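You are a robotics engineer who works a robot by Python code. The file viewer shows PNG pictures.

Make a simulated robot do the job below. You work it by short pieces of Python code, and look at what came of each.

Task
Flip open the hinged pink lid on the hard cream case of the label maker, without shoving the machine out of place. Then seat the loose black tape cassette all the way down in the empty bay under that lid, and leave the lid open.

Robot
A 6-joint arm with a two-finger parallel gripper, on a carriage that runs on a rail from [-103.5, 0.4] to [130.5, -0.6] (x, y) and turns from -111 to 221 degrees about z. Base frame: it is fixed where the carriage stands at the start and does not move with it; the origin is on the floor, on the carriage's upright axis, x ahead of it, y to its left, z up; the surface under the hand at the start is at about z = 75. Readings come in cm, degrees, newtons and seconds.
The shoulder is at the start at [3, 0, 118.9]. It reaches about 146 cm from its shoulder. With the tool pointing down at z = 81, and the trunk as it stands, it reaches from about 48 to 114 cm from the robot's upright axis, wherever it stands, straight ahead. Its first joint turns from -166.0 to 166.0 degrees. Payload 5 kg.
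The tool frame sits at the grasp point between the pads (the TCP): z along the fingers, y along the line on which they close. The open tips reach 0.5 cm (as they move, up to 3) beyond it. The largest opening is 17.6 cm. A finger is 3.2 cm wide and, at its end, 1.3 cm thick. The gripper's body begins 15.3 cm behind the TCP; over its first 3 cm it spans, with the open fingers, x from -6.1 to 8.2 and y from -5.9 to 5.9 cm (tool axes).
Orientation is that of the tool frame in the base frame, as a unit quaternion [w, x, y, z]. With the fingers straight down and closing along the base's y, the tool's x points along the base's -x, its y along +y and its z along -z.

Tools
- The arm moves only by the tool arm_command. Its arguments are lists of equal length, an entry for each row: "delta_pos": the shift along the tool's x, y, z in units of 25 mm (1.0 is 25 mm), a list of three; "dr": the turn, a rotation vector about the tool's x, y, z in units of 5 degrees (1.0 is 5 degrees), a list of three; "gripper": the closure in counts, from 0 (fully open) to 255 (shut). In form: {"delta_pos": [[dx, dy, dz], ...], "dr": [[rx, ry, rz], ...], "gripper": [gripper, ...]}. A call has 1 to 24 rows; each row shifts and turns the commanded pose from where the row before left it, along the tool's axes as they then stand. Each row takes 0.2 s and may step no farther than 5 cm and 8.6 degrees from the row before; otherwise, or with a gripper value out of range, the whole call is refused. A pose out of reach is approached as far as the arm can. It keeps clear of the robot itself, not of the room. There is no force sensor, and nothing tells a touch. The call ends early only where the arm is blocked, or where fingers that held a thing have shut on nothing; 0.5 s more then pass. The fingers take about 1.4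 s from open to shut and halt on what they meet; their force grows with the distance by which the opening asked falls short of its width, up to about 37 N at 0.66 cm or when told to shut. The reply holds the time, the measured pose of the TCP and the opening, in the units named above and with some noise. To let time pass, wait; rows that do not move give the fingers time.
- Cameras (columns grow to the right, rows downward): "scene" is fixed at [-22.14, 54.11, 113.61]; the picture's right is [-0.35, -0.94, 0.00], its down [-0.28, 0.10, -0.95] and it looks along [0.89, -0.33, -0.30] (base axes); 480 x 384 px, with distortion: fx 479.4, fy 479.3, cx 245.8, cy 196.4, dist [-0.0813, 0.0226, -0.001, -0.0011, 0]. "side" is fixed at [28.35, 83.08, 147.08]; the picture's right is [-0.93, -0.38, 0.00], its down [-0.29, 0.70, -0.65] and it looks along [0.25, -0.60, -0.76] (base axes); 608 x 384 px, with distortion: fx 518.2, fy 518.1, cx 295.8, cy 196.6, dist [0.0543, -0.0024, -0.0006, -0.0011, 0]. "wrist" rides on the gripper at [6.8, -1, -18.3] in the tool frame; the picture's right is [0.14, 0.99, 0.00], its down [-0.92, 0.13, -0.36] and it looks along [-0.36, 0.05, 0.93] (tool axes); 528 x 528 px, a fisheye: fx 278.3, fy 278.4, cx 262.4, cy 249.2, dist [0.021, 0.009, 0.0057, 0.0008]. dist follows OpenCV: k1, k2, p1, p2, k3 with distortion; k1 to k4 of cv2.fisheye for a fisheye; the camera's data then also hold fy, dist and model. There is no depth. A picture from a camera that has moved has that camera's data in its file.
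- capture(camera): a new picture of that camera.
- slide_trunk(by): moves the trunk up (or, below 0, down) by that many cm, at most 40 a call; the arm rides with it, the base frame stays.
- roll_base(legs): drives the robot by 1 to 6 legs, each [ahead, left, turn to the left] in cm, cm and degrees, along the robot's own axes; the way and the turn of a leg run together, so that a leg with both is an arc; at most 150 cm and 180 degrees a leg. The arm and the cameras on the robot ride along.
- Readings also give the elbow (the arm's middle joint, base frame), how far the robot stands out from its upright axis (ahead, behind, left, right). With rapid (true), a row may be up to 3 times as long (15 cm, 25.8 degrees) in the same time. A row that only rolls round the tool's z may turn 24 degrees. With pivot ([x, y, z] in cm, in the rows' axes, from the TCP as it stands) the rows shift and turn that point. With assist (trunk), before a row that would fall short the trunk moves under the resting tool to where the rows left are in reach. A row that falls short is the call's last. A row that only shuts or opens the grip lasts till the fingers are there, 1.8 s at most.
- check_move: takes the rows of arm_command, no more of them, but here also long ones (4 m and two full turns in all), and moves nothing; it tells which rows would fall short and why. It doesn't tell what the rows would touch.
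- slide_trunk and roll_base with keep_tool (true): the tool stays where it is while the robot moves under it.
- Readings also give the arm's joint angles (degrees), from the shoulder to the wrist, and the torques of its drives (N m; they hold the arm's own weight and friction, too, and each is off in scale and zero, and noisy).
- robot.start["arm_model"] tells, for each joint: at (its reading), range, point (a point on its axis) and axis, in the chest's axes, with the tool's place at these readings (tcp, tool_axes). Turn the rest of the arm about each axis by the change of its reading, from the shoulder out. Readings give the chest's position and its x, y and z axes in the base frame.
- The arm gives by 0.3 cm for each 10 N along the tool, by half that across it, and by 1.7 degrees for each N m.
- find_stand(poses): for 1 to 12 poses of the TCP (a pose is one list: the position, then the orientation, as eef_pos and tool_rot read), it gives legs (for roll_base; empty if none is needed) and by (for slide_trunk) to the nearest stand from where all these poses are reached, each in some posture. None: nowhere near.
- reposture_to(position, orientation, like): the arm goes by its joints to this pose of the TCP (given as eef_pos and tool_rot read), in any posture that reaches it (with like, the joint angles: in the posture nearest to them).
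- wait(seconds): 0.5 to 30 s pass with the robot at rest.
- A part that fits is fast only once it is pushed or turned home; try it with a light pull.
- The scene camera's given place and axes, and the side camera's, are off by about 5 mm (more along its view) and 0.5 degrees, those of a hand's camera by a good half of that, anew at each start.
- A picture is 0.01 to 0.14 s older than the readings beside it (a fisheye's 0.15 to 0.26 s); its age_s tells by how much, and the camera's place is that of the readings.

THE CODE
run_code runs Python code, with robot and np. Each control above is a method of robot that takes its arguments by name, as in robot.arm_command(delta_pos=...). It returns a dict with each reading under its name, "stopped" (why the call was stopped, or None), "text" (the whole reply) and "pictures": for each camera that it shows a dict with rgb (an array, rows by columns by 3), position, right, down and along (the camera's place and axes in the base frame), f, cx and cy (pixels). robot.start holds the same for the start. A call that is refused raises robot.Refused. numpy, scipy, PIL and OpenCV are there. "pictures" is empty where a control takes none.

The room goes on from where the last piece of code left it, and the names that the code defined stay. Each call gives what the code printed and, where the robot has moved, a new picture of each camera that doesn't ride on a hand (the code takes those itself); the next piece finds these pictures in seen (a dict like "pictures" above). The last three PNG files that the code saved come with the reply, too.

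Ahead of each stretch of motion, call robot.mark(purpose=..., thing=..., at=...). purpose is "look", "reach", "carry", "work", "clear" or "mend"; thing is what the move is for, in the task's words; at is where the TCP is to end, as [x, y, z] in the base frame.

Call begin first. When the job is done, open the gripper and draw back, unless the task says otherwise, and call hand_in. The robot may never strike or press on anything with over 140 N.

Request:
begin()

```text
The code runs in /workdir/runs/start0.
clock: 0.0
eef_pos: [73.94, 46.3, 104.09]
tool_rot: [0.0, 0.001, 1.0, 0.0]
gripper_width: 17.58
joint angles: [-33.1, 41.3, 0.0, 89.6, 0.0, 49.1, 33.1]
joint torques: [-1.3, -72.05, 0.88, -20.21, 0.07, 0.51, -0.89]
elbow: [41.61, 25.26, 164.9]
trunk travel left (down, up): [-15.6, 19.4]
robot x, y, heading: [-0.15, -0.14, 0.2]
stands out: [153.5, 126.6, 58.3, 24.7]
chest position: [-0.01, 0.13, 118.96]
chest axes: [[1.0, 0.0, 0.0], [0.0, 1.0, 0.0], [0.0, 0.0, 1.0]]
at 0 s; pictures: scene, side
```

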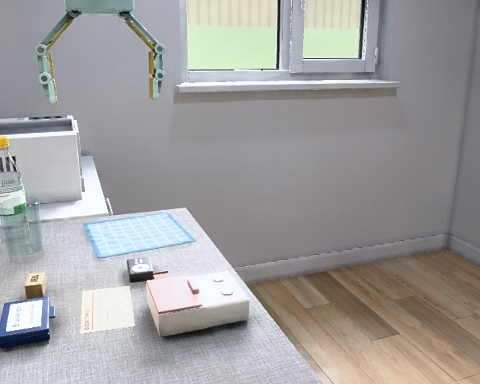

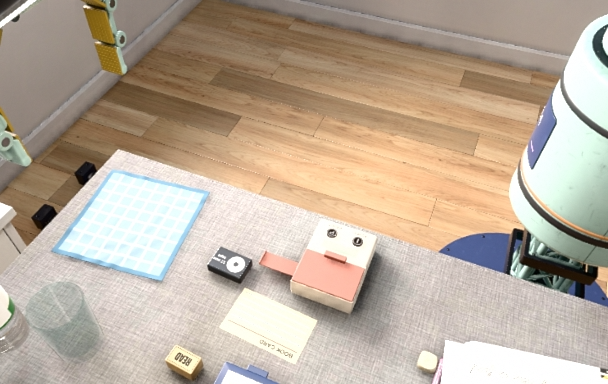

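```python
import cv2, json
from PIL import Image
print({k:v for k,v in robot.start.items() if k not in('pictures','text')})
P=robot.start['pictures']
for k,v in P.items(): print(k,{a:b for a,b in v.items() if a!='rgb'})
def crop(p,box,s,name):
    im=Image.fromarray(p['rgb']).crop(box)
    im=im.resize((int(im.width*s),int(im.height*s)),Image.BICUBIC); im.save(name)
crop(P['scene'],(110,235,270,355),7,'a.png')
crop(P['side'],(195,205,395,335),6,'b.png')
w=robot.capture(camera='wrist')
print(w['text'])
W0=w['pictures']['wrist'];print({a:b for a,b in W0.items() if a!='rgb'})
crop(W0,(0,0,528,528),2,'c.png')
```

```text
{'stopped': None, 'clock': 0.0, 'eef_pos': [73.94, 46.3, 104.09], 'tool_rot': [0.0, 0.001, 1.0, 0.0], 'gripper_width': 17.58, 'joint angles': [-33.1, 41.3, 0.0, 89.6, 0.0, 49.1, 33.1], 'joint torques': [-1.3, -72.05, 0.88, -20.21, 0.07, 0.51, -0.89], 'elbow': [41.61, 25.26, 164.9], 'trunk travel left (down, up)': [-15.6, 19.4], 'robot x, y, heading': [-0.15, -0.14, 0.2], 'stands out': [153.5, 126.6, 58.3, 24.7], 'chest position': [-0.01, 0.13, 118.96], 'chest axes': [[1.0, 0.0, 0.0], [0.0, 1.0, 0.0], [0.0, 0.0, 1.0]], 'arm_model': {'at': [-33.1, 41.35, 0.0, 89.6, 0.0, 49.05, 33.1], 'range': [[-164.0, 164.0], [-84.0, 118.0], [0.0, 0.0], [2.0, 147.0], [-164.0, 164.0], [-115.0, 115.0], [-172.0, 172.0]], 'point': [[3.0, 0.0, -17.8], [3.0, 0.0, 0.0], [13.79, 7.03, 14.63], [41.78, 25.28, 45.79], [53.78, 33.1, 39.33], [74.01, 46.29, 18.36], [74.01, 46.29, 11.36]], 'axis': [[0.0, 0.0, -1.0], [-0.5461, 0.8377, 0.0], [0.0, 0.0, 0.0], [-0.5461, 0.8377, 0.0], [0.6327, 0.4124, -0.6554], [-0.5461, 0.8377, -0.0001], [-0.0001, -0.0001, -1.0]], 'slides': [False, False, False, False, False, False, False], 'tcp': [74.01, 46.29, -14.94], 'tool_axes': [[-1.0, -0.0001, 0.0001],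 [-0.0001, 1.0, -0.0001], [-0.0001, -0.0001, -1.0]]}}
scene {'position': array([-22.14,  54.11, 113.61]), 'right': array([-0.3504, -0.9366,  0.    ]), 'down': array([-0.2798,  0.1047, -0.9543]), 'along': array([ 0.8938, -0.3344, -0.2987]), 'f': 479.4, 'cx': 245.8, 'cy': 196.4, 'fy': 479.3, 'dist': array([-0.0813,  0.0226, -0.001 , -0.0011,  0.    ]), 'model': 'radial', 'age_s': 0.074}
wrist {'position': array([ 67.1 ,  45.44, 122.18]), 'right': array([-1.380e-01,  9.904e-01, -7.000e-04]), 'down': array([0.9233, 0.1289, 0.3617]), 'along': array([ 0.3584,  0.0493, -0.9322]), 'f': 278.3, 'cx': 262.4, 'cy': 249.2, 'fy': 278.4, 'dist': array([0.021 , 0.009 , 0.0057, 0.0008]), 'model': 'fisheye', 'age_s': 0.22}
side {'position': array([ 28.35,  83.08, 147.08]), 'right': array([-0.9259, -0.3777,  0.    ]), 'down': array([-0.2861,  0.7015, -0.6527]), 'along': array([ 0.2465, -0.6043, -0.7576]), 'f': 518.2, 'cx': 295.8, 'cy': 196.6, 'fy': 518.1, 'dist': array([ 0.0543, -0.0024, -0.0006, -0.0011,  0.    ]), 'model': 'radial', 'age_s': 0.06}
taken
{'position': array([ 67.1 ,  45.44, 122.18]), 'right': array([-1.380e-01,  9.904e-01, -7.000e-04]), 'down': array([0.9233, 0.1289, 0.3617]), 'along': array([ 0.3584,  0.0493, -0.9322]), 'f': 278.3, 'cx': 262.4, 'cy': 249.2, 'fy': 278.4, 'dist': array([0.021 , 0.009 , 0.0057, 0.0008]), 'model': 'fisheye', 'age_s': 0.22}
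at 0 s; pictures: a.png, b.png, c.png
```

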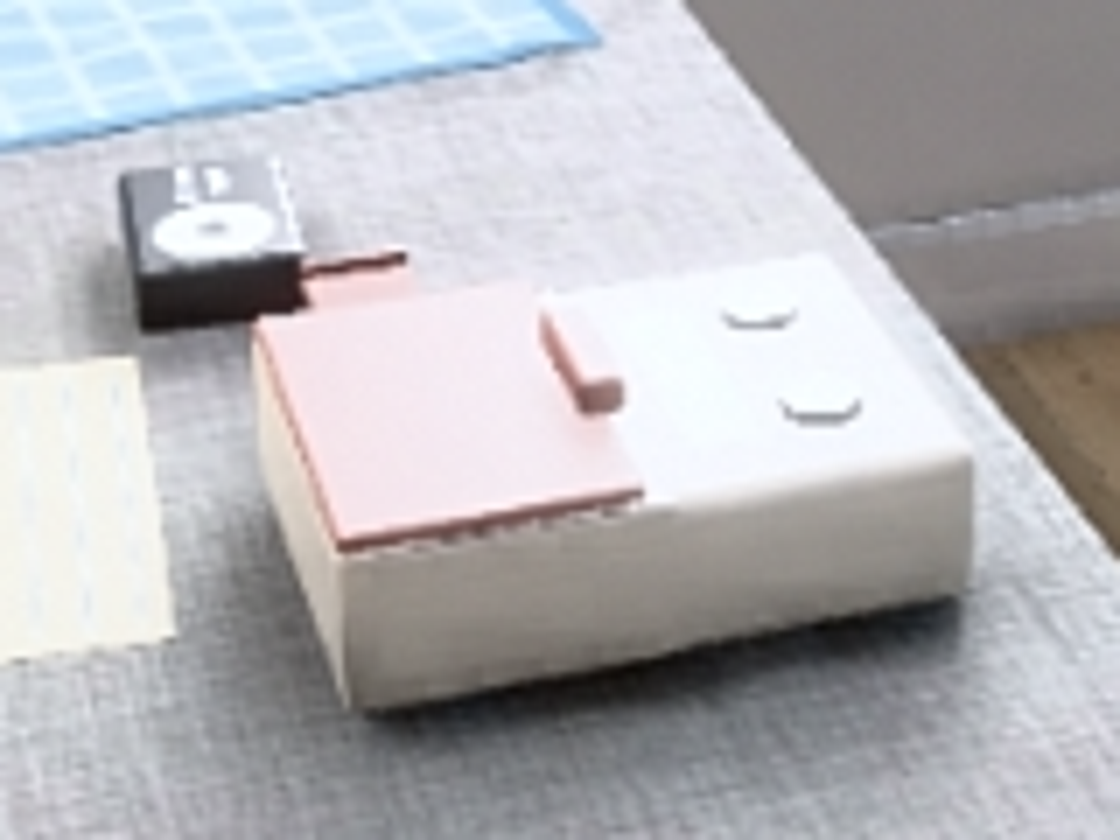

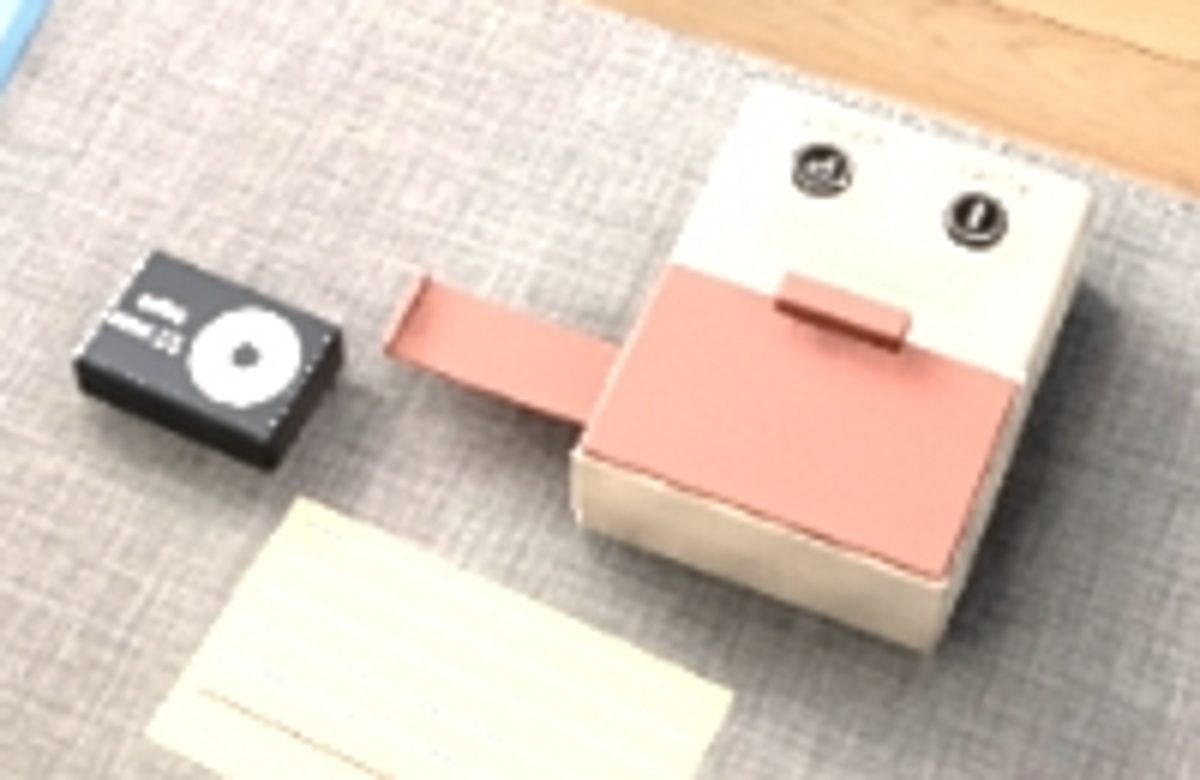

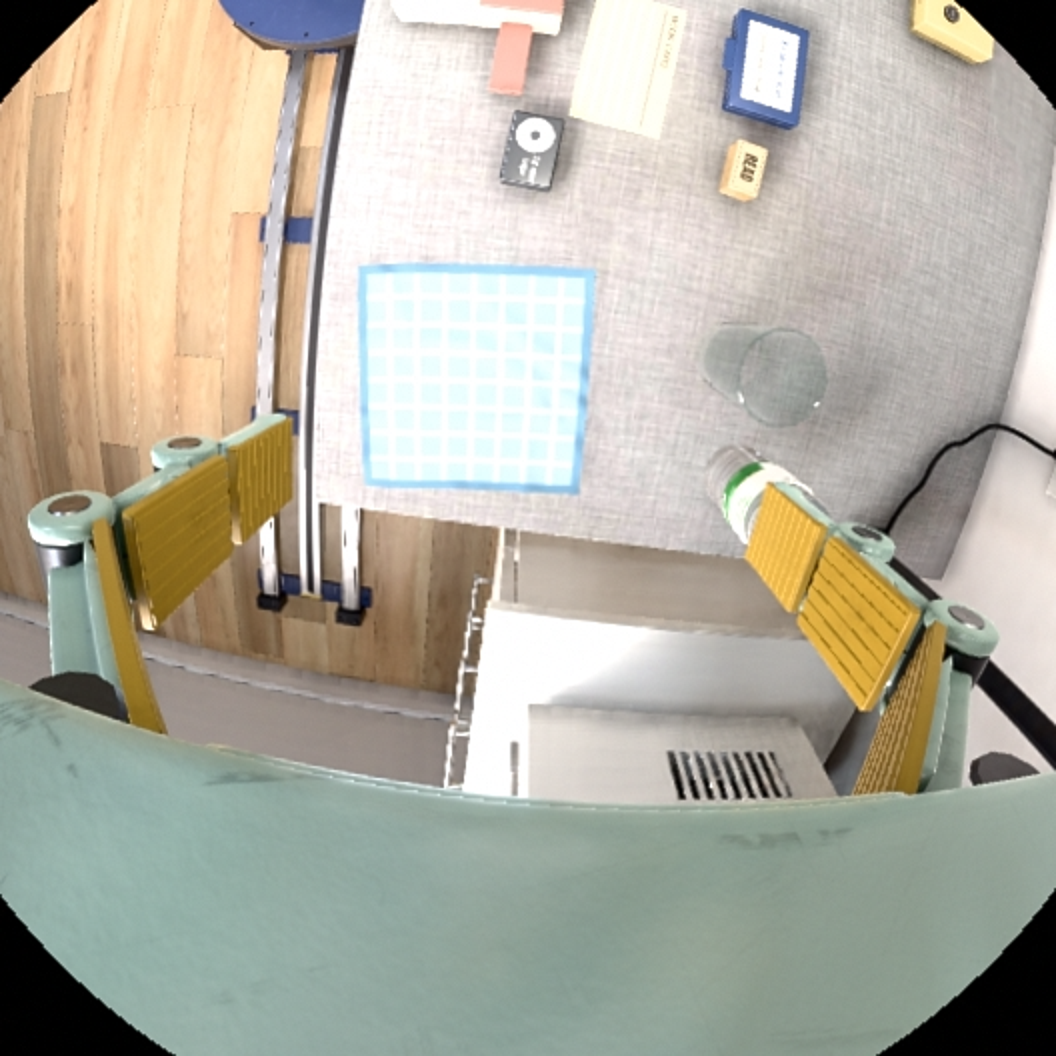

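```python
def ray(p,uv):
    K=np.array([[p['f'],0,p['cx']],[0,p['fy'],p['cy']],[0,0,1.]])
    a=np.array(uv,float).reshape(-1,1,2)
    if p['model']=='fisheye': n=cv2.fisheye.undistortPoints(a,K,np.array(p['dist'],float).reshape(4,1))
    else: n=cv2.undistortPoints(a,K,np.array(p['dist'],float))
    n=n.reshape(2)
    d=n[0]*p['right']+n[1]*p['down']+p['along']
    return np.array(p['position'],float),d/np.linalg.norm(d)
def proj(p,X):
    X=np.array(X,float).reshape(-1,3)-p['position']
    C=np.stack([X@p['right'],X@p['down'],X@p['along']],1)
    K=np.array([[p['f'],0,p['cx']],[0,p['fy'],p['cy']],[0,0,1.]])
    if p['model']=='fisheye': uv,_=cv2.fisheye.projectPoints(C.reshape(-1,1,3),np.zeros(3),np.zeros(3),K,np.array(p['dist'],float).reshape(4,1))
    else: uv,_=cv2.projectPoints(C,np.zeros(3),np.zeros(3),K,np.array(p['dist'],float))
    return uv.reshape(-1,2)
def onz(p,uv,z):
    o,d=ray(p,uv); return o+d*(z-o[2])/d[2]
def tri(*obs):
    A=np.zeros((3,3));b=np.zeros(3);rs=[]
    for p,uv in obs:
        o,d=ray(p,uv);M=np.eye(3)-np.outer(d,d);A+=M;b+=M@o;rs.append((o,M))
    X=np.linalg.solve(A,b)
    return X.round(2),[round(float(np.linalg.norm(M@(X-o))),2) for o,M in rs]
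def un(box,s): return lambda u,v:(box[0]+(u+.5)/s-.5,box[1]+(v+.5)/s-.5)
A=un((110,235),7);B=un((195,205),6);C=un((0,0),2)
S,D=P['scene'],P['side']
pairs={'lid hinge -x':((338,545),(943,578)),'lid hinge +x':((256,320),(583,448)),'lid free -x':((641,488),(1020,383)),'lid free +x':((528,281),(672,264)),
'case keys -x':((970,448),(1087,186)),'case keys +x':((820,255),(758,85)),'tab top -x hinge side':((583,385),(900,329)),'tab top +x hs':((543,306),(777,290)),'tab top -x key side':((622,379),(911,311)),
'btn -x':((821,402),(976,219)),'btn +x':((759,311),(821,168)),'case bot hinge -x':((353,712),(930,653)),
'cas -x+y':((136,274),(268,444)),'cas -x-y':((304,254),(339,328)),'cas +x+y':((119,172),(74,358)),'cas+x-y':((279,155),(155,252)),'cas bot':((141,331),(272,470)),'tray':((405,253),(427,277))}
for k,(a,b) in pairs.items(): print(k,tri((S,A(*a)),(D,B(*b))))
for k,c in {'cas -x+y':(564,117),'cas -x-y':(514,110),'cas +x+y':(550,190),'cas+x-y':(500,182)}.items():
    a,b=pairs[k];print(k,tri((S,A(*a)),(D,B(*b)),(W0,C(*c))))
crop(W0,(180,0,330,110),7,'c.png')
```

```text
lid hinge -x (array([35.06, 45.15, 79.63]), [0.29, 0.29])
lid hinge +x (array([44.52, 45.17, 79.86]), [0.25, 0.25])
lid free -x (array([34.99, 39.13, 79.72]), [0.27, 0.27])
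lid free +x (array([44.52, 39.1 , 79.78]), [0.27, 0.27])
case keys -x (array([35.25, 32.05, 79.11]), [0.29, 0.29])
case keys +x (array([44.66, 32.2 , 79.18]), [0.27, 0.27])
tab top -x hinge side (array([38.2 , 39.37, 80.51]), [0.37, 0.37])
tab top +x hs (array([41.5 , 39.45, 80.68]), [0.29, 0.29])
tab top -x key side (array([38.14, 38.63, 80.48]), [0.29, 0.29])
btn -x (array([37.63, 34.48, 79.43]), [0.3, 0.3])
btn +x (array([42.02, 34.47, 79.44]), [0.31, 0.31])
case bot hinge -x (array([35.09, 45.1 , 75.81]), [0.26, 0.26])
cas -x+y (array([52.69, 46.82, 77.45]), [0.31, 0.31])
cas -x-y (array([52.57, 42.81, 77.35]), [0.29, 0.29])
cas +x+y (array([58.56, 46.46, 77.54]), [0.34, 0.34])
cas+x-y (array([58.24, 42.48, 77.48]), [0.25, 0.25])
cas bot (array([52.75, 46.77, 75.93]), [0.37, 0.37])
tray (array([50.96, 40.65, 77.75]), [0.27, 0.27])
cas -x+y (array([52.66, 46.67, 77.43]), [0.44, 0.21, 0.28])
cas -x-y (array([52.58, 42.69, 77.33]), [0.39, 0.21, 0.2])
cas +x+y (array([58.7 , 46.32, 77.41]), [0.42, 0.28, 0.16])
cas+x-y (array([58.49, 42.34, 77.27]), [0.31, 0.25, 0.13])
at 0 s; pictures: c.png
```

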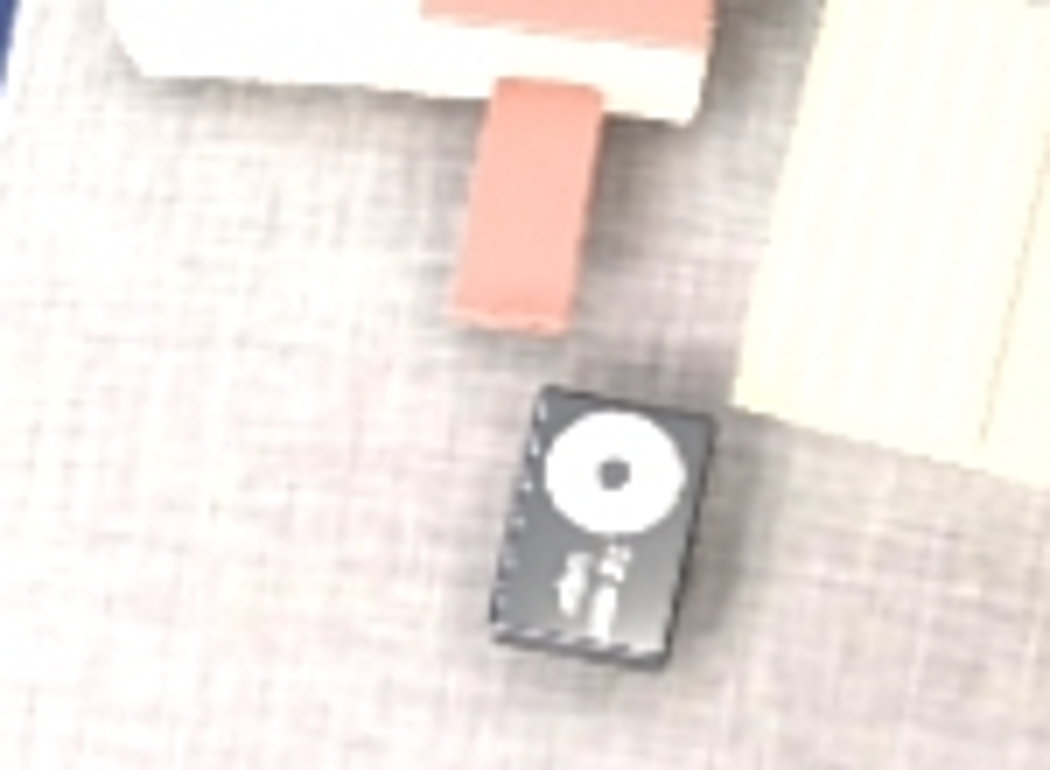

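```python
from scipy.spatial.transform import Rotation as Rot, Slerp
def q2R(q): return Rot.from_quat([q[1],q[2],q[3],q[0]])
def R2q(R): q=R.as_quat(); return [q[3],q[0],q[1],q[2]]
cmd={'p':np.array([74.0,46.3,104.05]),'R':q2R([0,0,1,0]),'g':0}
def rows_for(poses,p=None,R=None):
    p=cmd['p'] if p is None else p; R=cmd['R'] if R is None else R
    dp=[];dr=[]
    for (p2,R2) in poses:
        dp.append((R.inv().apply(np.array(p2)-p)/2.5).tolist())
        dr.append((np.degrees((R.inv()*R2).as_rotvec())/5).tolist())
        p,R=np.array(p2,float),R2
    return dp,dr
def prof(n,a=0.3):
    t=(np.arange(2000)+.5)/2000; v=np.minimum(1,np.minimum(t,1-t)/a); s=np.r_[0,np.cumsum(v)]/v.sum()
    return np.interp(np.arange(1,n+1)/n,np.linspace(0,1,2001),s)
def line(p2,R2,n,p=None,R=None):
    p=cmd['p'] if p is None else np.array(p,float); R=cmd['R'] if R is None else R
    rv=(R.inv()*R2).as_rotvec()
    return [(p+(np.array(p2)-p)*s,R*Rot.from_rotvec(rv*s)) for s in prof(n)]
log=[]
def show(r):
    print({k:r[k] for k in('stopped','clock','eef_pos','tool_rot','gripper_width','joint angles','joint torques')})
def run(poses,g=None):
    dp,dr=rows_for(poses)
    if g is None: g=cmd['g']
    gs=[int(g)]*len(dp) if np.isscalar(g) else [int(round(x)) for x in g]
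    r=robot.arm_command(delta_pos=dp,dr=dr,gripper=gs)
    cmd['p'],cmd['R']=np.array(poses[-1][0],float),poses[-1][1];cmd['g']=gs[-1]
    show(r);print('cmd',cmd['p'].round(2),'err',(np.array(r['eef_pos'])-cmd['p']).round(2),'rot err',np.degrees((q2R(r['tool_rot'])*cmd['R'].inv()).as_rotvec()).round(2))
    if r['stopped']: print(r['text'])
    log.append(r);return r
def Rdown(yaw=0,tilt=0):
    # tool x to base -y, closing along base x; tilt>0 leans the hand toward +y
    return Rot.from_euler('z',yaw,degrees=True)*Rot.from_euler('x',-tilt,degrees=True)*Rot.from_matrix(np.array([[0,-1,0],[-1,0,0],[0,0,-1.]]).T)
ps=[([39.8,39,90],Rdown()),([39.8,39,83],Rdown()),([39.8,43,87],Rdown(0,25)),([39.8,50,87.5],Rdown(0,55))]
dp,dr=rows_for(ps)
print(robot.check_move(delta_pos=dp,dr=dr,gripper=[170]*4)['text'])
for uv in [(1040,300),(1000,480),(1052,150)]: print(onz(W0,C(*uv),75.5))
crop(S,(20,0,180,120),7,'a.png')
ims=[robot.capture(camera='scene')['pictures']['scene']['rgb'].astype(float) for i in range(8)]
Sa=dict(S);Sa['rgb']=np.mean(ims,0).astype(np.uint8)
crop(Sa,(175,265,220,310),22,'b.png')
```

```text
every row is in reach
[54.53253306 99.80865528 75.5       ]
[ 75.22852753 101.44423867  75.5       ]
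[37.88227625 97.90781665 75.5       ]
at 0 s; pictures: scene, side, a.png, b.png
```

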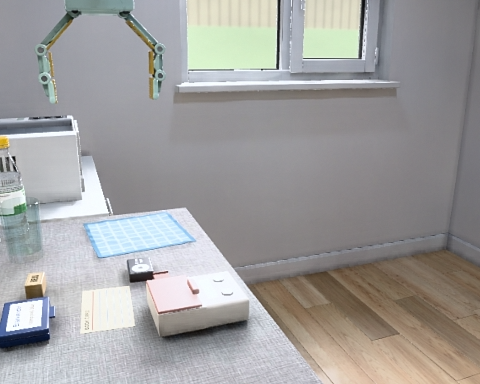

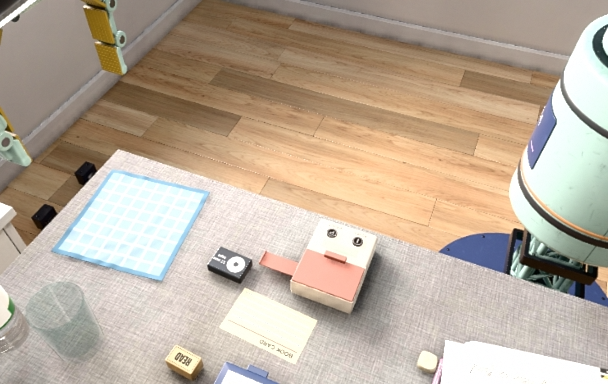

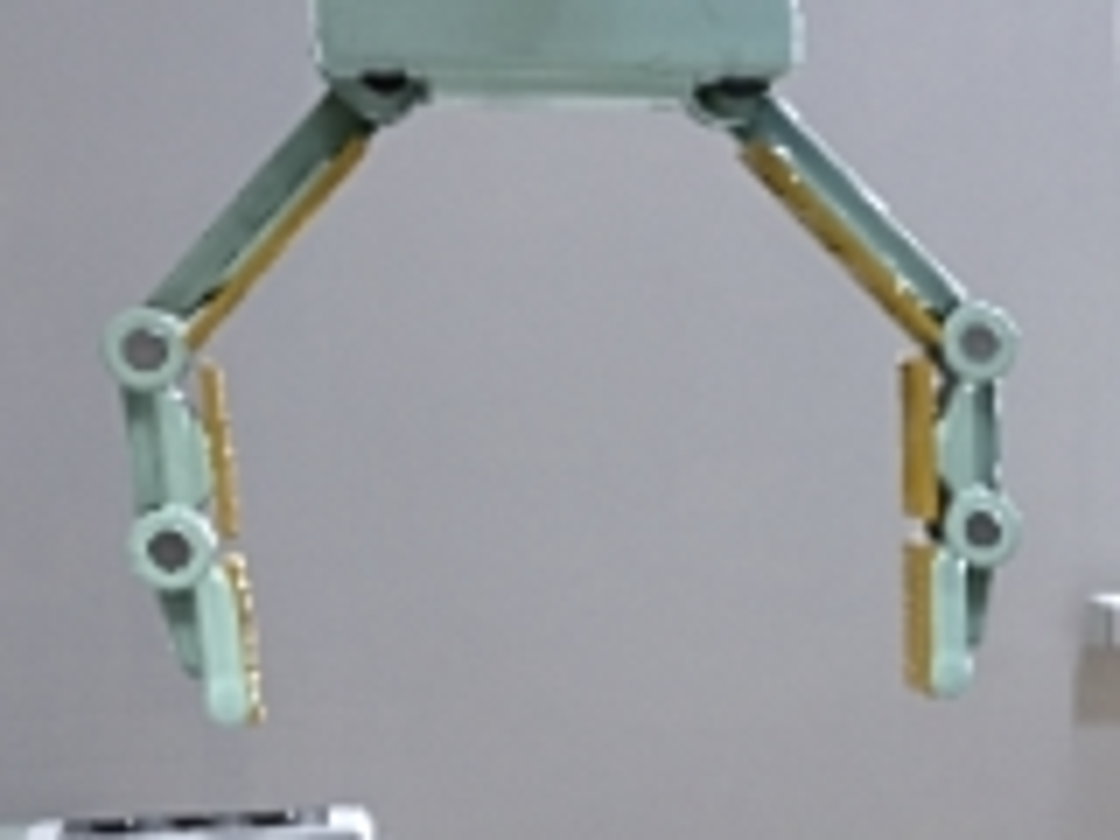

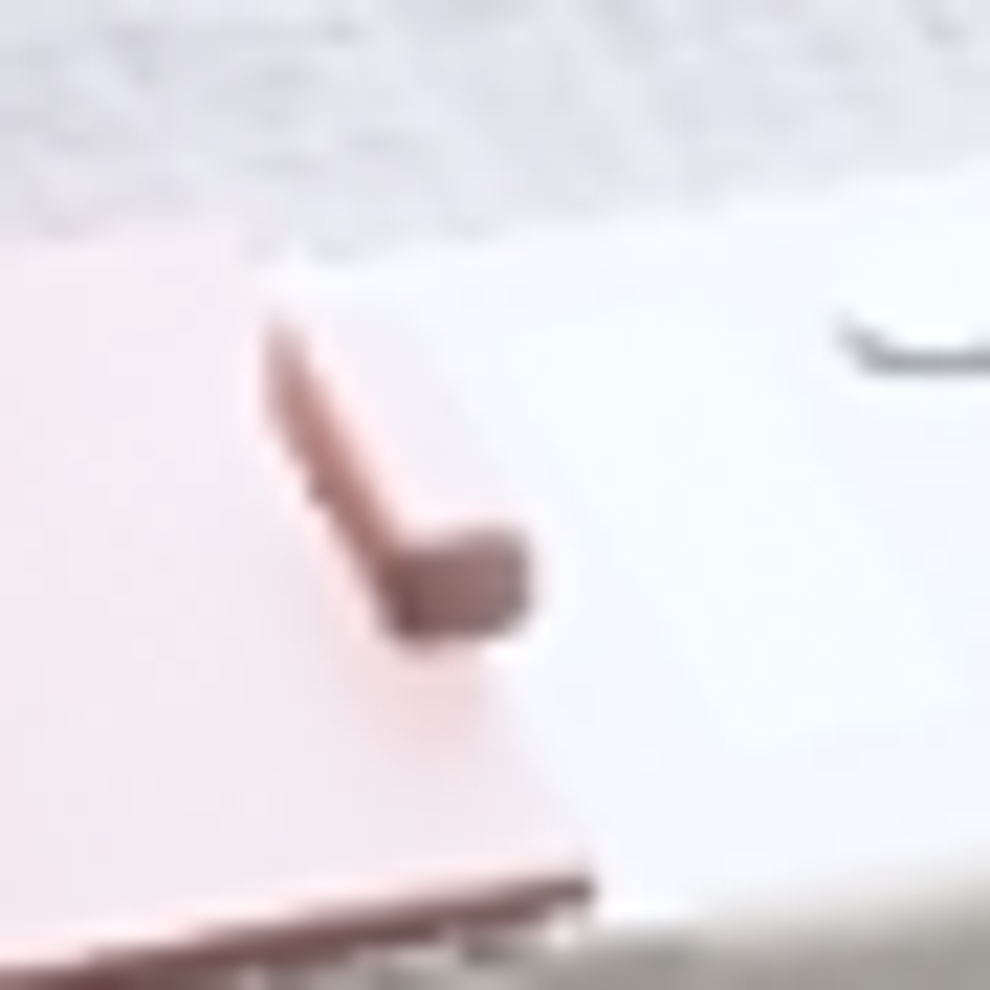

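```python
def cap(cam,n=4):
    ps=[robot.capture(camera=cam)['pictures'][cam] for i in range(n)]
    p=dict(ps[-1]);p['rgb']=np.mean([q['rgb'].astype(float) for q in ps],0).round().astype(np.uint8)
    for k in('position','right','down','along'): p[k]=np.mean([q[k] for q in ps],0)
    return p
W0=cap('wrist');D0=cap('side');S0=Sa
robot.mark(purpose='reach',thing='tab of the pink lid',at=[39.8,39.0,83.0])
n=16
r=run(line([39.8,39.0,87.5],Rdown(),n),np.minimum(175,np.arange(1,n+1)*14))
W1=cap('wrist');S1=cap('scene');D1=cap('side')
crop(W1,(0,0,528,528),2,'a.png');crop(W1,(160,150,380,370),5,'b.png');crop(S1,(120,190,280,350),6,'c.png')
```

```text
{'stopped': 'stopped in row 7: the arm was blocked; the commanded pose is now the measured one', 'clock': 1.8, 'eef_pos': [68.72, 46.17, 100.97], 'tool_rot': [-0.067, -0.169, 0.983, -0.002], 'gripper_width': 11.89, 'joint angles': [-33.8, 42.6, 0.0, 91.6, 3.8, 52.7, 11.8], 'joint torques': [-3.25, -82.4, 1.7, -23.23, 0.36, 2.44, -1.1]}
cmd [39.8 39.  87.5] err [28.92  7.17 13.47] rot err [ -5.97   5.62 -70.38]
clock: 1.8
eef_pos: [68.72, 46.17, 100.97]
tool_rot: [-0.067, -0.169, 0.983, -0.002]
gripper_width: 11.89
joint angles: [-33.8, 42.6, 0.0, 91.6, 3.8, 52.7, 11.8]
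joint torques: [-3.25, -82.4, 1.7, -23.23, 0.36, 2.44, -1.1]
elbow: [42.47, 26.2, 163.37]
joints allow a turn about the tool's z of: [160.0, -180.0]
trunk travel left (down, up): [-15.6, 19.4]
robot x, y, heading: [-0.17, -0.15, 0.2]
stands out: [153.6, 126.6, 55.1, 24.7]
chest position: [0.12, 0.04, 118.9]
chest axes: [[1.0, 0.0004, -0.0013], [-0.0004, 1.0, -0.0005], [0.0013, 0.0005, 1.0]]
stopped in row 7: the arm was blocked; the commanded pose is now the measured one
at 2 s; pictures: scene, side, a.png, b.png, c.png
```

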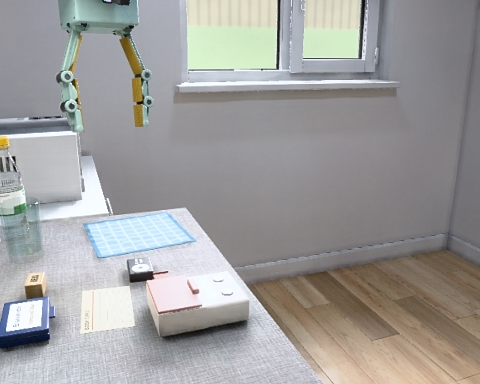

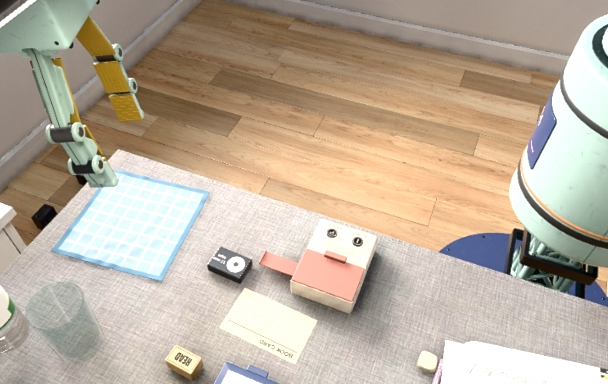

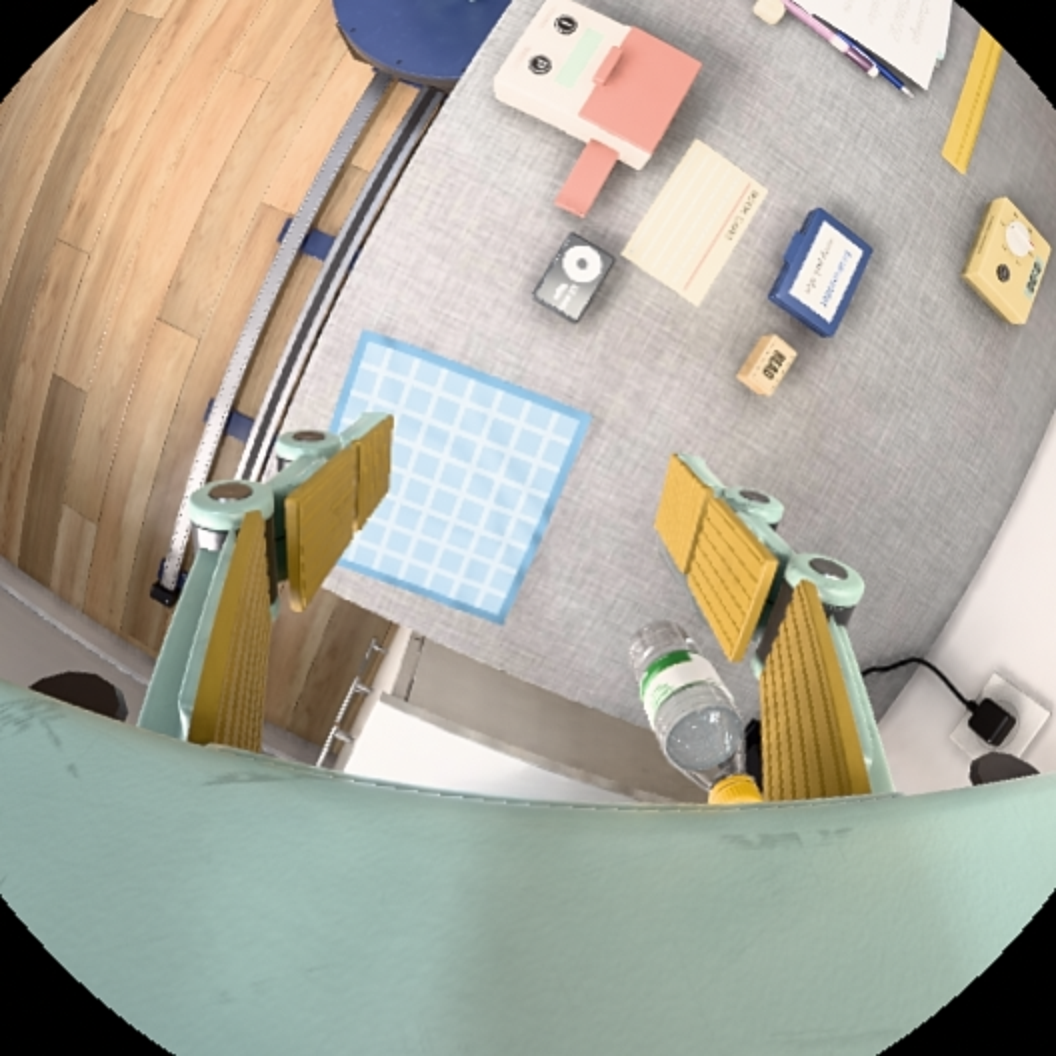

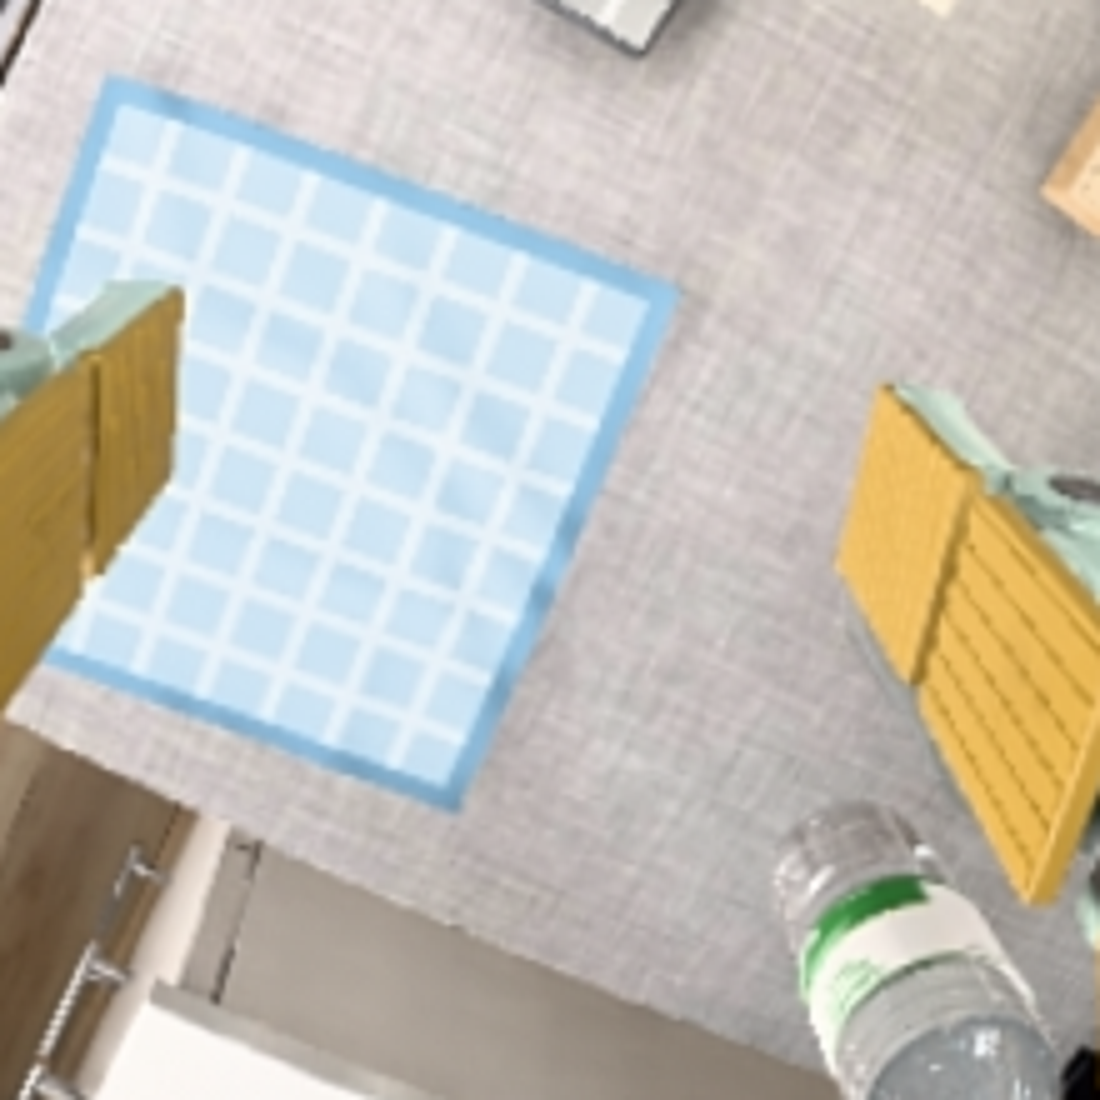

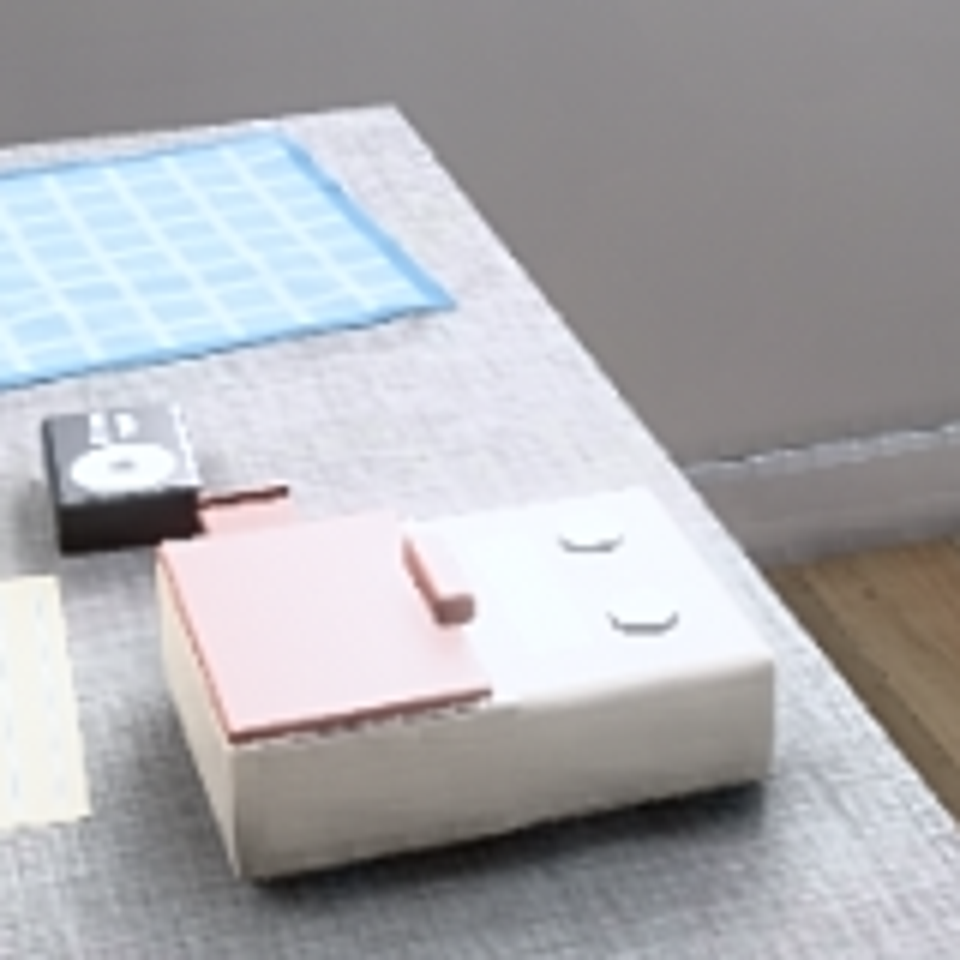

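```python
for i in range(2):
    r=robot.wait(seconds=0.5);print(r['text'])
AM=robot.start['arm_model']
def fk(q):
    T=np.eye(4);pts=[]
    for i in range(7):
        ax=np.array(AM['axis'][i]);pt=np.array(AM['point'][i])
        pts.append((T@np.r_[pt,1])[:3]+[0,0,118.95])
        if np.linalg.norm(ax)<.5: continue
        Rm=Rot.from_rotvec(ax/np.linalg.norm(ax)*np.radians(q[i]-AM['at'][i])).as_matrix()
        M=np.eye(4);M[:3,:3]=Rm;M[:3,3]=pt-Rm@pt;T=T@M
    return (T@np.r_[AM['tcp'],1])[:3]+[0,0,118.95],Rot.from_matrix(T[:3,:3]@np.array(AM['tool_axes']).T),np.array(pts)
from scipy.optimize import least_squares
def ik(p,R,q0):
    def f(q):
        a,b,_=fk(q);return np.r_[a-p,30*(b*R.inv()).as_rotvec(),q[2]]
    return least_squares(f,q0).x
print(fk(r['joint angles'])[2].round(1))
q=np.array(AM['at'])
for p_,R_ in line([39.8,39.0,87.5],Rdown(),16,p=[74,46.3,104.05],R=q2R([0,0,1,0])):
    q=ik(p_,R_,q);print(p_.round(1),q.round(1),fk(q)[2][3].round(1))
crop(S1,(0,0,240,140),5,'a.png');crop(D1,(0,0,240,200),5,'b.png');crop(D0,(0,0,240,200),5,'c.png')
```

```text
clock: 2.3
eef_pos: [68.65, 46.15, 100.92]
tool_rot: [-0.046, -0.169, 0.984, 0.004]
gripper_width: 11.89
joint angles: [-34.0, 41.6, 0.0, 93.7, 3.4, 49.2, 12.1]
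joint torques: [-2.16, -70.36, 0.17, -18.96, 0.65, 1.79, -0.7]
elbow: [41.43, 26.07, 164.24]
trunk travel left (down, up): [-15.6, 19.4]
robot x, y, heading: [-0.15, -0.14, 0.2]
stands out: [153.5, 126.6, 54.9, 24.7]
chest position: [0.02, 0.02, 118.98]
chest axes: [[1.0, 0.0, -0.0001], [0.0, 1.0, -0.0001], [0.0001, 0.0001, 1.0]]
clock: 2.8
eef_pos: [68.68, 46.16, 100.94]
tool_rot: [-0.045, -0.169, 0.984, 0.004]
gripper_width: 11.84
joint angles: [-34.0, 41.6, 0.0, 93.7, 3.4, 49.2, 12.1]
joint torques: [-0.63, -70.34, 0.88, -16.76, 0.48, 0.65, -0.75]
elbow: [41.43, 26.07, 164.24]
trunk travel left (down, up): [-15.6, 19.4]
robot x, y, heading: [-0.15, -0.14, 0.2]
stands out: [153.5, 126.6, 54.9, 24.7]
chest position: [0.02, 0.02, 118.99]
chest axes: [[1.0, 0.0, -0.0001], [0.0, 1.0, -0.0001], [0.0001, 0.0001, 1.0]]
[[  3.    0.  101.2]
 [  3.    0.  119. ]
 [ 13.7   7.2 133.5]
 [ 41.5  26.  164.5]
 [ 53.   33.7 157. ]
 [ 71.6  46.3 134.3]
 [ 71.   46.2 127.3]]
[ 73.7  46.2 103.9] [-33.2  41.2   0.   90.1   0.   48.7  32.4] [ 41.6  25.3 164.9]
[ 72.7  46.  103.4] [-33.4  40.8  -0.   91.7   0.   47.5  30.1] [ 41.3  25.2 165.2]
[ 71.1  45.7 102.7] [-33.8  40.1   0.   94.3   0.   45.5  26.3] [ 40.6  25.2 165.7]
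[ 68.9  45.2 101.6] [-34.4  39.3   0.   97.8   0.   42.8  21.1] [ 39.8  25.3 166.3]
[ 66.1  44.6 100.2] [-35.3  38.5  -0.  102.2   0.   39.4  14.4] [ 38.9  25.4 167. ]
[63.  44.  98.7] [-36.2  37.7  -0.  106.6   0.   35.7   7.3] [ 37.9  25.6 167.6]
[60.  43.3 97.3] [-37.2  37.1  -0.  110.9   0.   32.    0.3] [ 37.1  25.9 168. ]
[56.9 42.6 95.8] [-38.4  36.7  -0.  114.9   0.   28.3  -6.6] [ 36.3  26.3 168.3]
[53.8 42.  94.3] [-39.6  36.5  -0.  118.9   0.   24.6 -13.5] [ 35.6  26.9 168.5]
[50.8 41.3 92.8] [-40.9  36.5  -0.  122.7   0.   20.8 -20.2] [ 35.   27.7 168.5]
[47.7 40.7 91.3] [-42.3  36.7  -0.  126.3   0.   17.  -26.8] [ 34.4  28.6 168.3]
[44.9 40.1 90. ] [-43.7  37.1  -0.  129.6   0.   13.3 -32.9] [ 33.9  29.6 168. ]
[42.7 39.6 88.9] [-45.   37.6  -0.  132.1   0.   10.3 -37.5] [ 33.6  30.5 167.7]
[41.1 39.3 88.1] [-45.9  38.    0.  133.8   0.    8.1 -40.8] [ 33.3  31.3 167.3]
[40.1 39.1 87.7] [-46.5  38.3   0.  134.8   0.    6.8 -42.7] [ 33.2  31.8 167.1]
[39.8 39.  87.5] [-46.7  38.4   0.  135.2   0.    6.4 -43.3] [ 33.1  31.9 167. ]
at 3 s; pictures: scene, side, a.png, b.png, c.png
```

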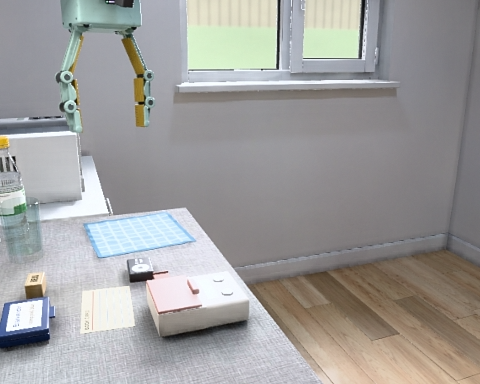

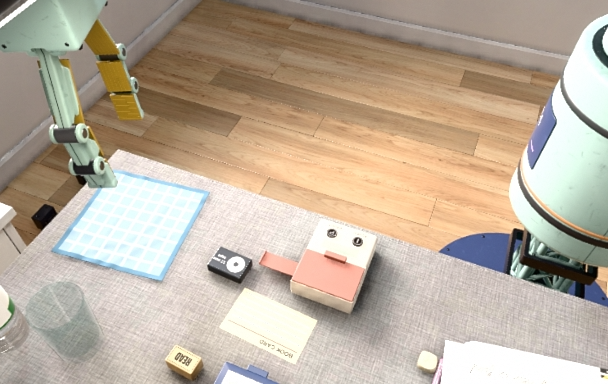

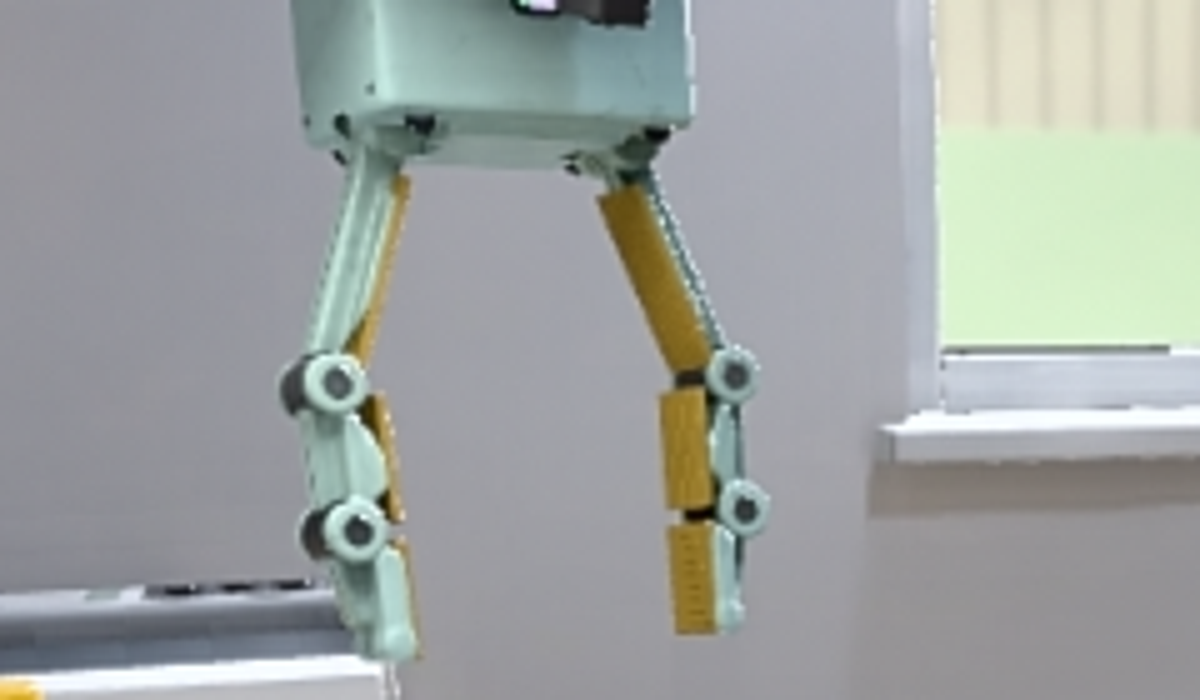

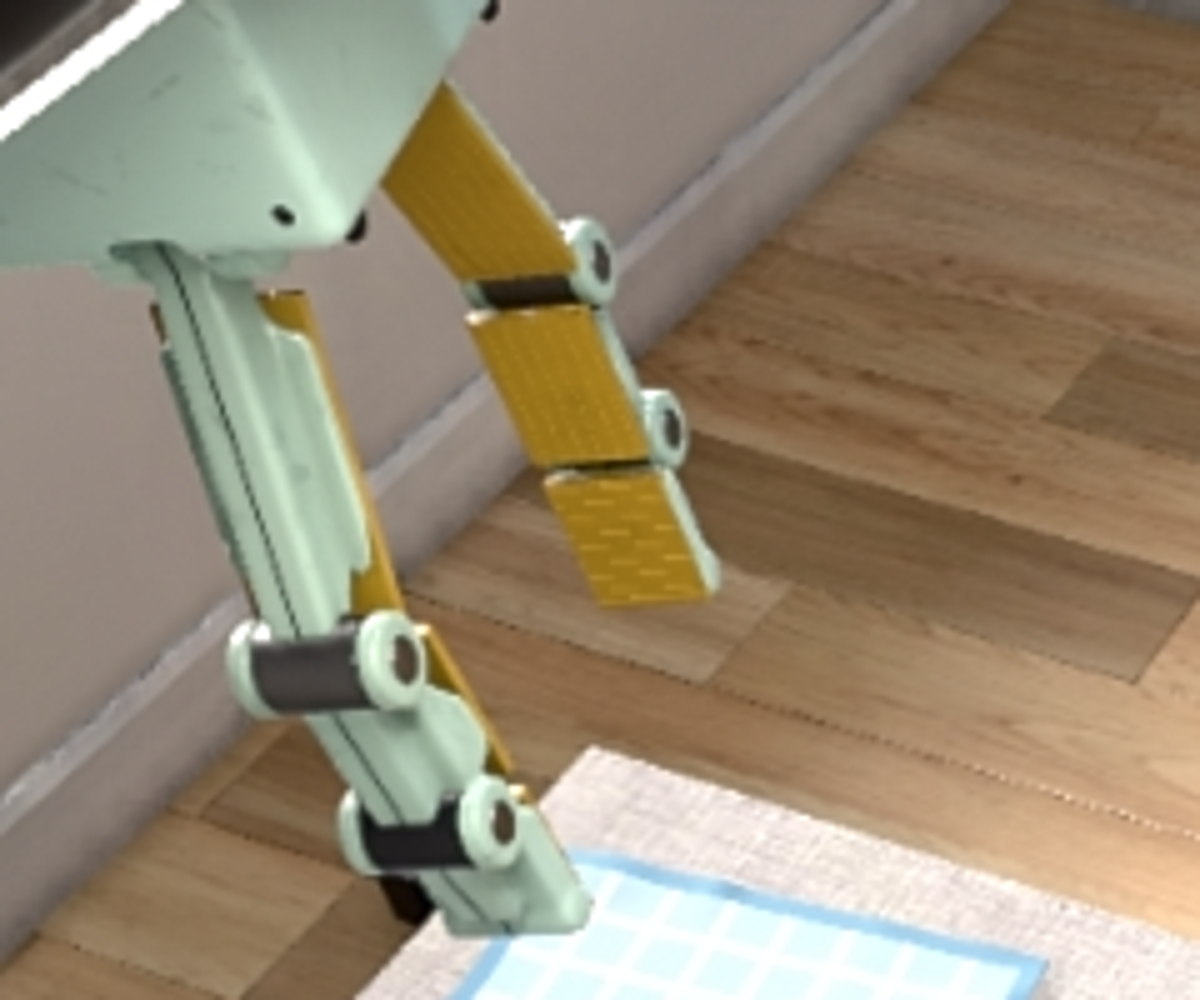

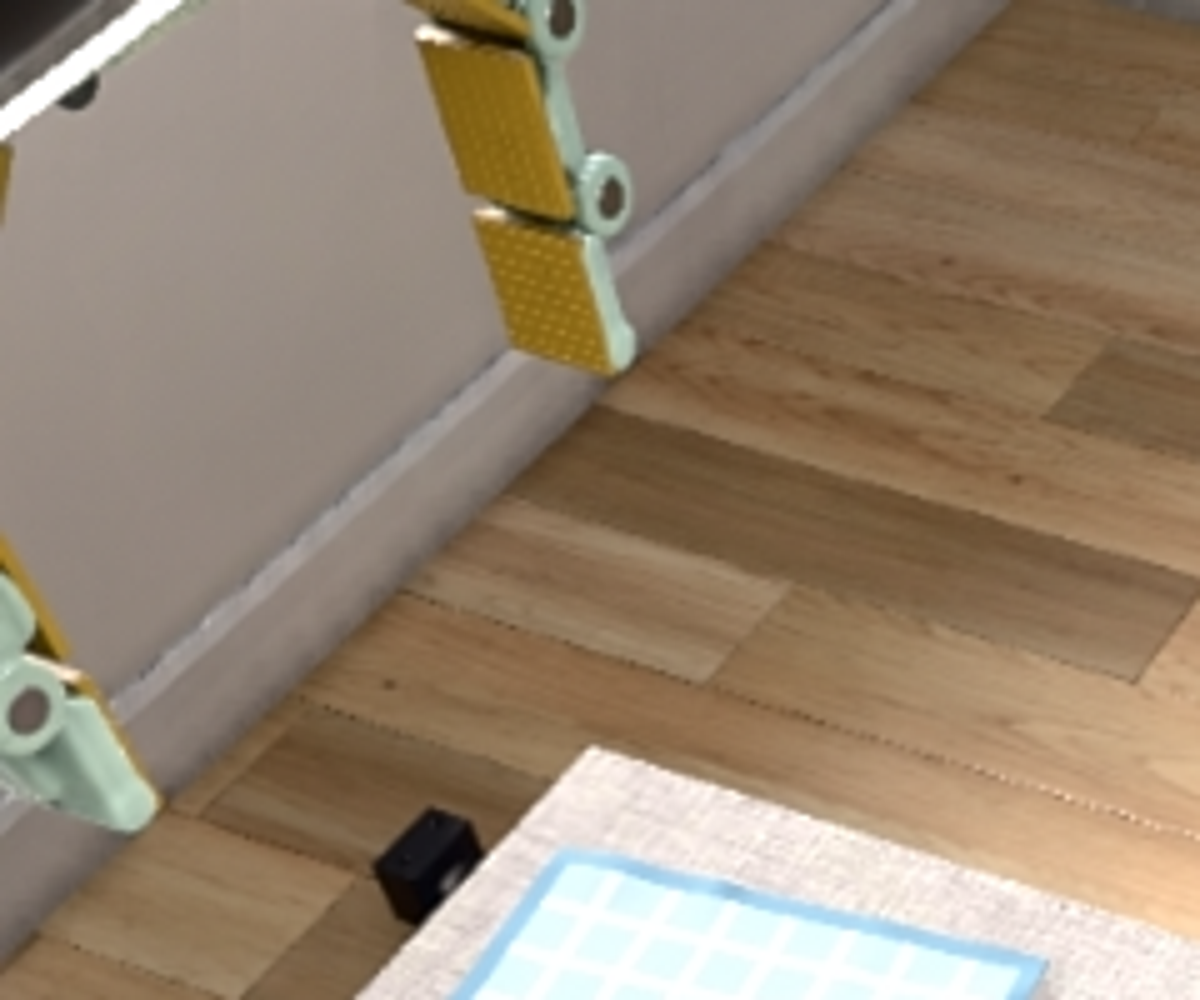

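```python
cmd['p']=np.array([68.67,46.16,100.93]);cmd['R']=q2R([-0.0455,-0.169,0.984,0.004]);cmd['g']=84
D1=cap('side',12);S1=cap('scene',12);W1=cap('wrist',6)
crop(D1,(0,0,60,45),18,'a.png')
im=D1['rgb'].astype(float)
pts=[]
for u in range(1,29):
    v0=int(round(25-u*0.72));vs=np.arange(max(0,v0-5),v0+6)
    col=im[vs,u,0];wgt=np.clip(col-150,0,None)
    pts.append((u,(wgt*vs).sum()/wgt.sum()))
for z in (125,130,135,140):
    X=np.array([onz(D1,p,z) for p in pts]);c=np.polyfit(X[:,1]-X[:,1].mean(),X[:,0],2)
    print(z,X[0].round(2),X[-1].round(2),c.round(4),'R',1/(2*c[0]),np.std(np.polyval(c,X[:,1]-X[:,1].mean())-X[:,0]))
print(np.round(pts,2).tolist())
g=S1['rgb'].astype(float)[:140];g=np.clip((g-90)*2.2,0,255).astype(np.uint8)
Image.fromarray(g).resize((1440,420),Image.BICUBIC).save('b.png')
crop(D1,(0,0,608,384),2,'c.png')
for u in(0,60,120,180,240):
    o,d=ray(S1,(u,0));print(u,(o+d*(60-o[0])/d[0]).round(1))
```

```text
125 [ 62.97  57.8  125.  ] [ 63.2   54.56 125.  ] [ 9.00000e-04 -6.80000e-02  6.30784e+01] R 568.9946028827206 0.012392688674391927
130 [ 55.13  63.53 130.  ] [ 55.31  61.02 130.  ] [ 1.10000e-03 -6.80000e-02  5.52142e+01] R 440.1461873705644 0.009586373304284558
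135 [ 47.29  69.25 135.  ] [ 47.41  67.48 135.  ] [ 1.600e-03 -6.800e-02  4.735e+01] R 311.2977718513193 0.00678005793417868
140 [ 39.45  74.97 140.  ] [ 39.52  73.94 140.  ] [ 2.70000e-03 -6.80000e-02  3.94858e+01] R 182.4493563432474 0.003973742564071838
[[1.0, 23.4], [2.0, 22.45], [3.0, 22.0], [4.0, 21.25], [5.0, 20.28], [6.0, 19.41], [7.0, 18.91], [8.0, 18.31], [9.0, 17.24], [10.0, 16.38], [11.0, 15.94], [12.0, 15.18], [13.0, 14.26], [14.0, 13.36], [15.0, 12.83], [16.0, 12.08], [17.0, 11.08], [18.0, 10.22], [19.0, 9.79], [20.0, 9.09], [21.0, 8.05], [22.0, 7.23], [23.0, 6.66], [24.0, 5.96], [25.0, 5.02], [26.0, 4.17], [27.0, 3.73], [28.0, 2.72]]
0 [ 60.   62.1 120.8]
60 [ 60.   53.6 120.8]
120 [ 60.   44.6 121. ]
180 [ 60.   34.9 121.2]
240 [ 60.   24.4 121.5]
at 3 s; pictures: a.png, b.png, c.png
```

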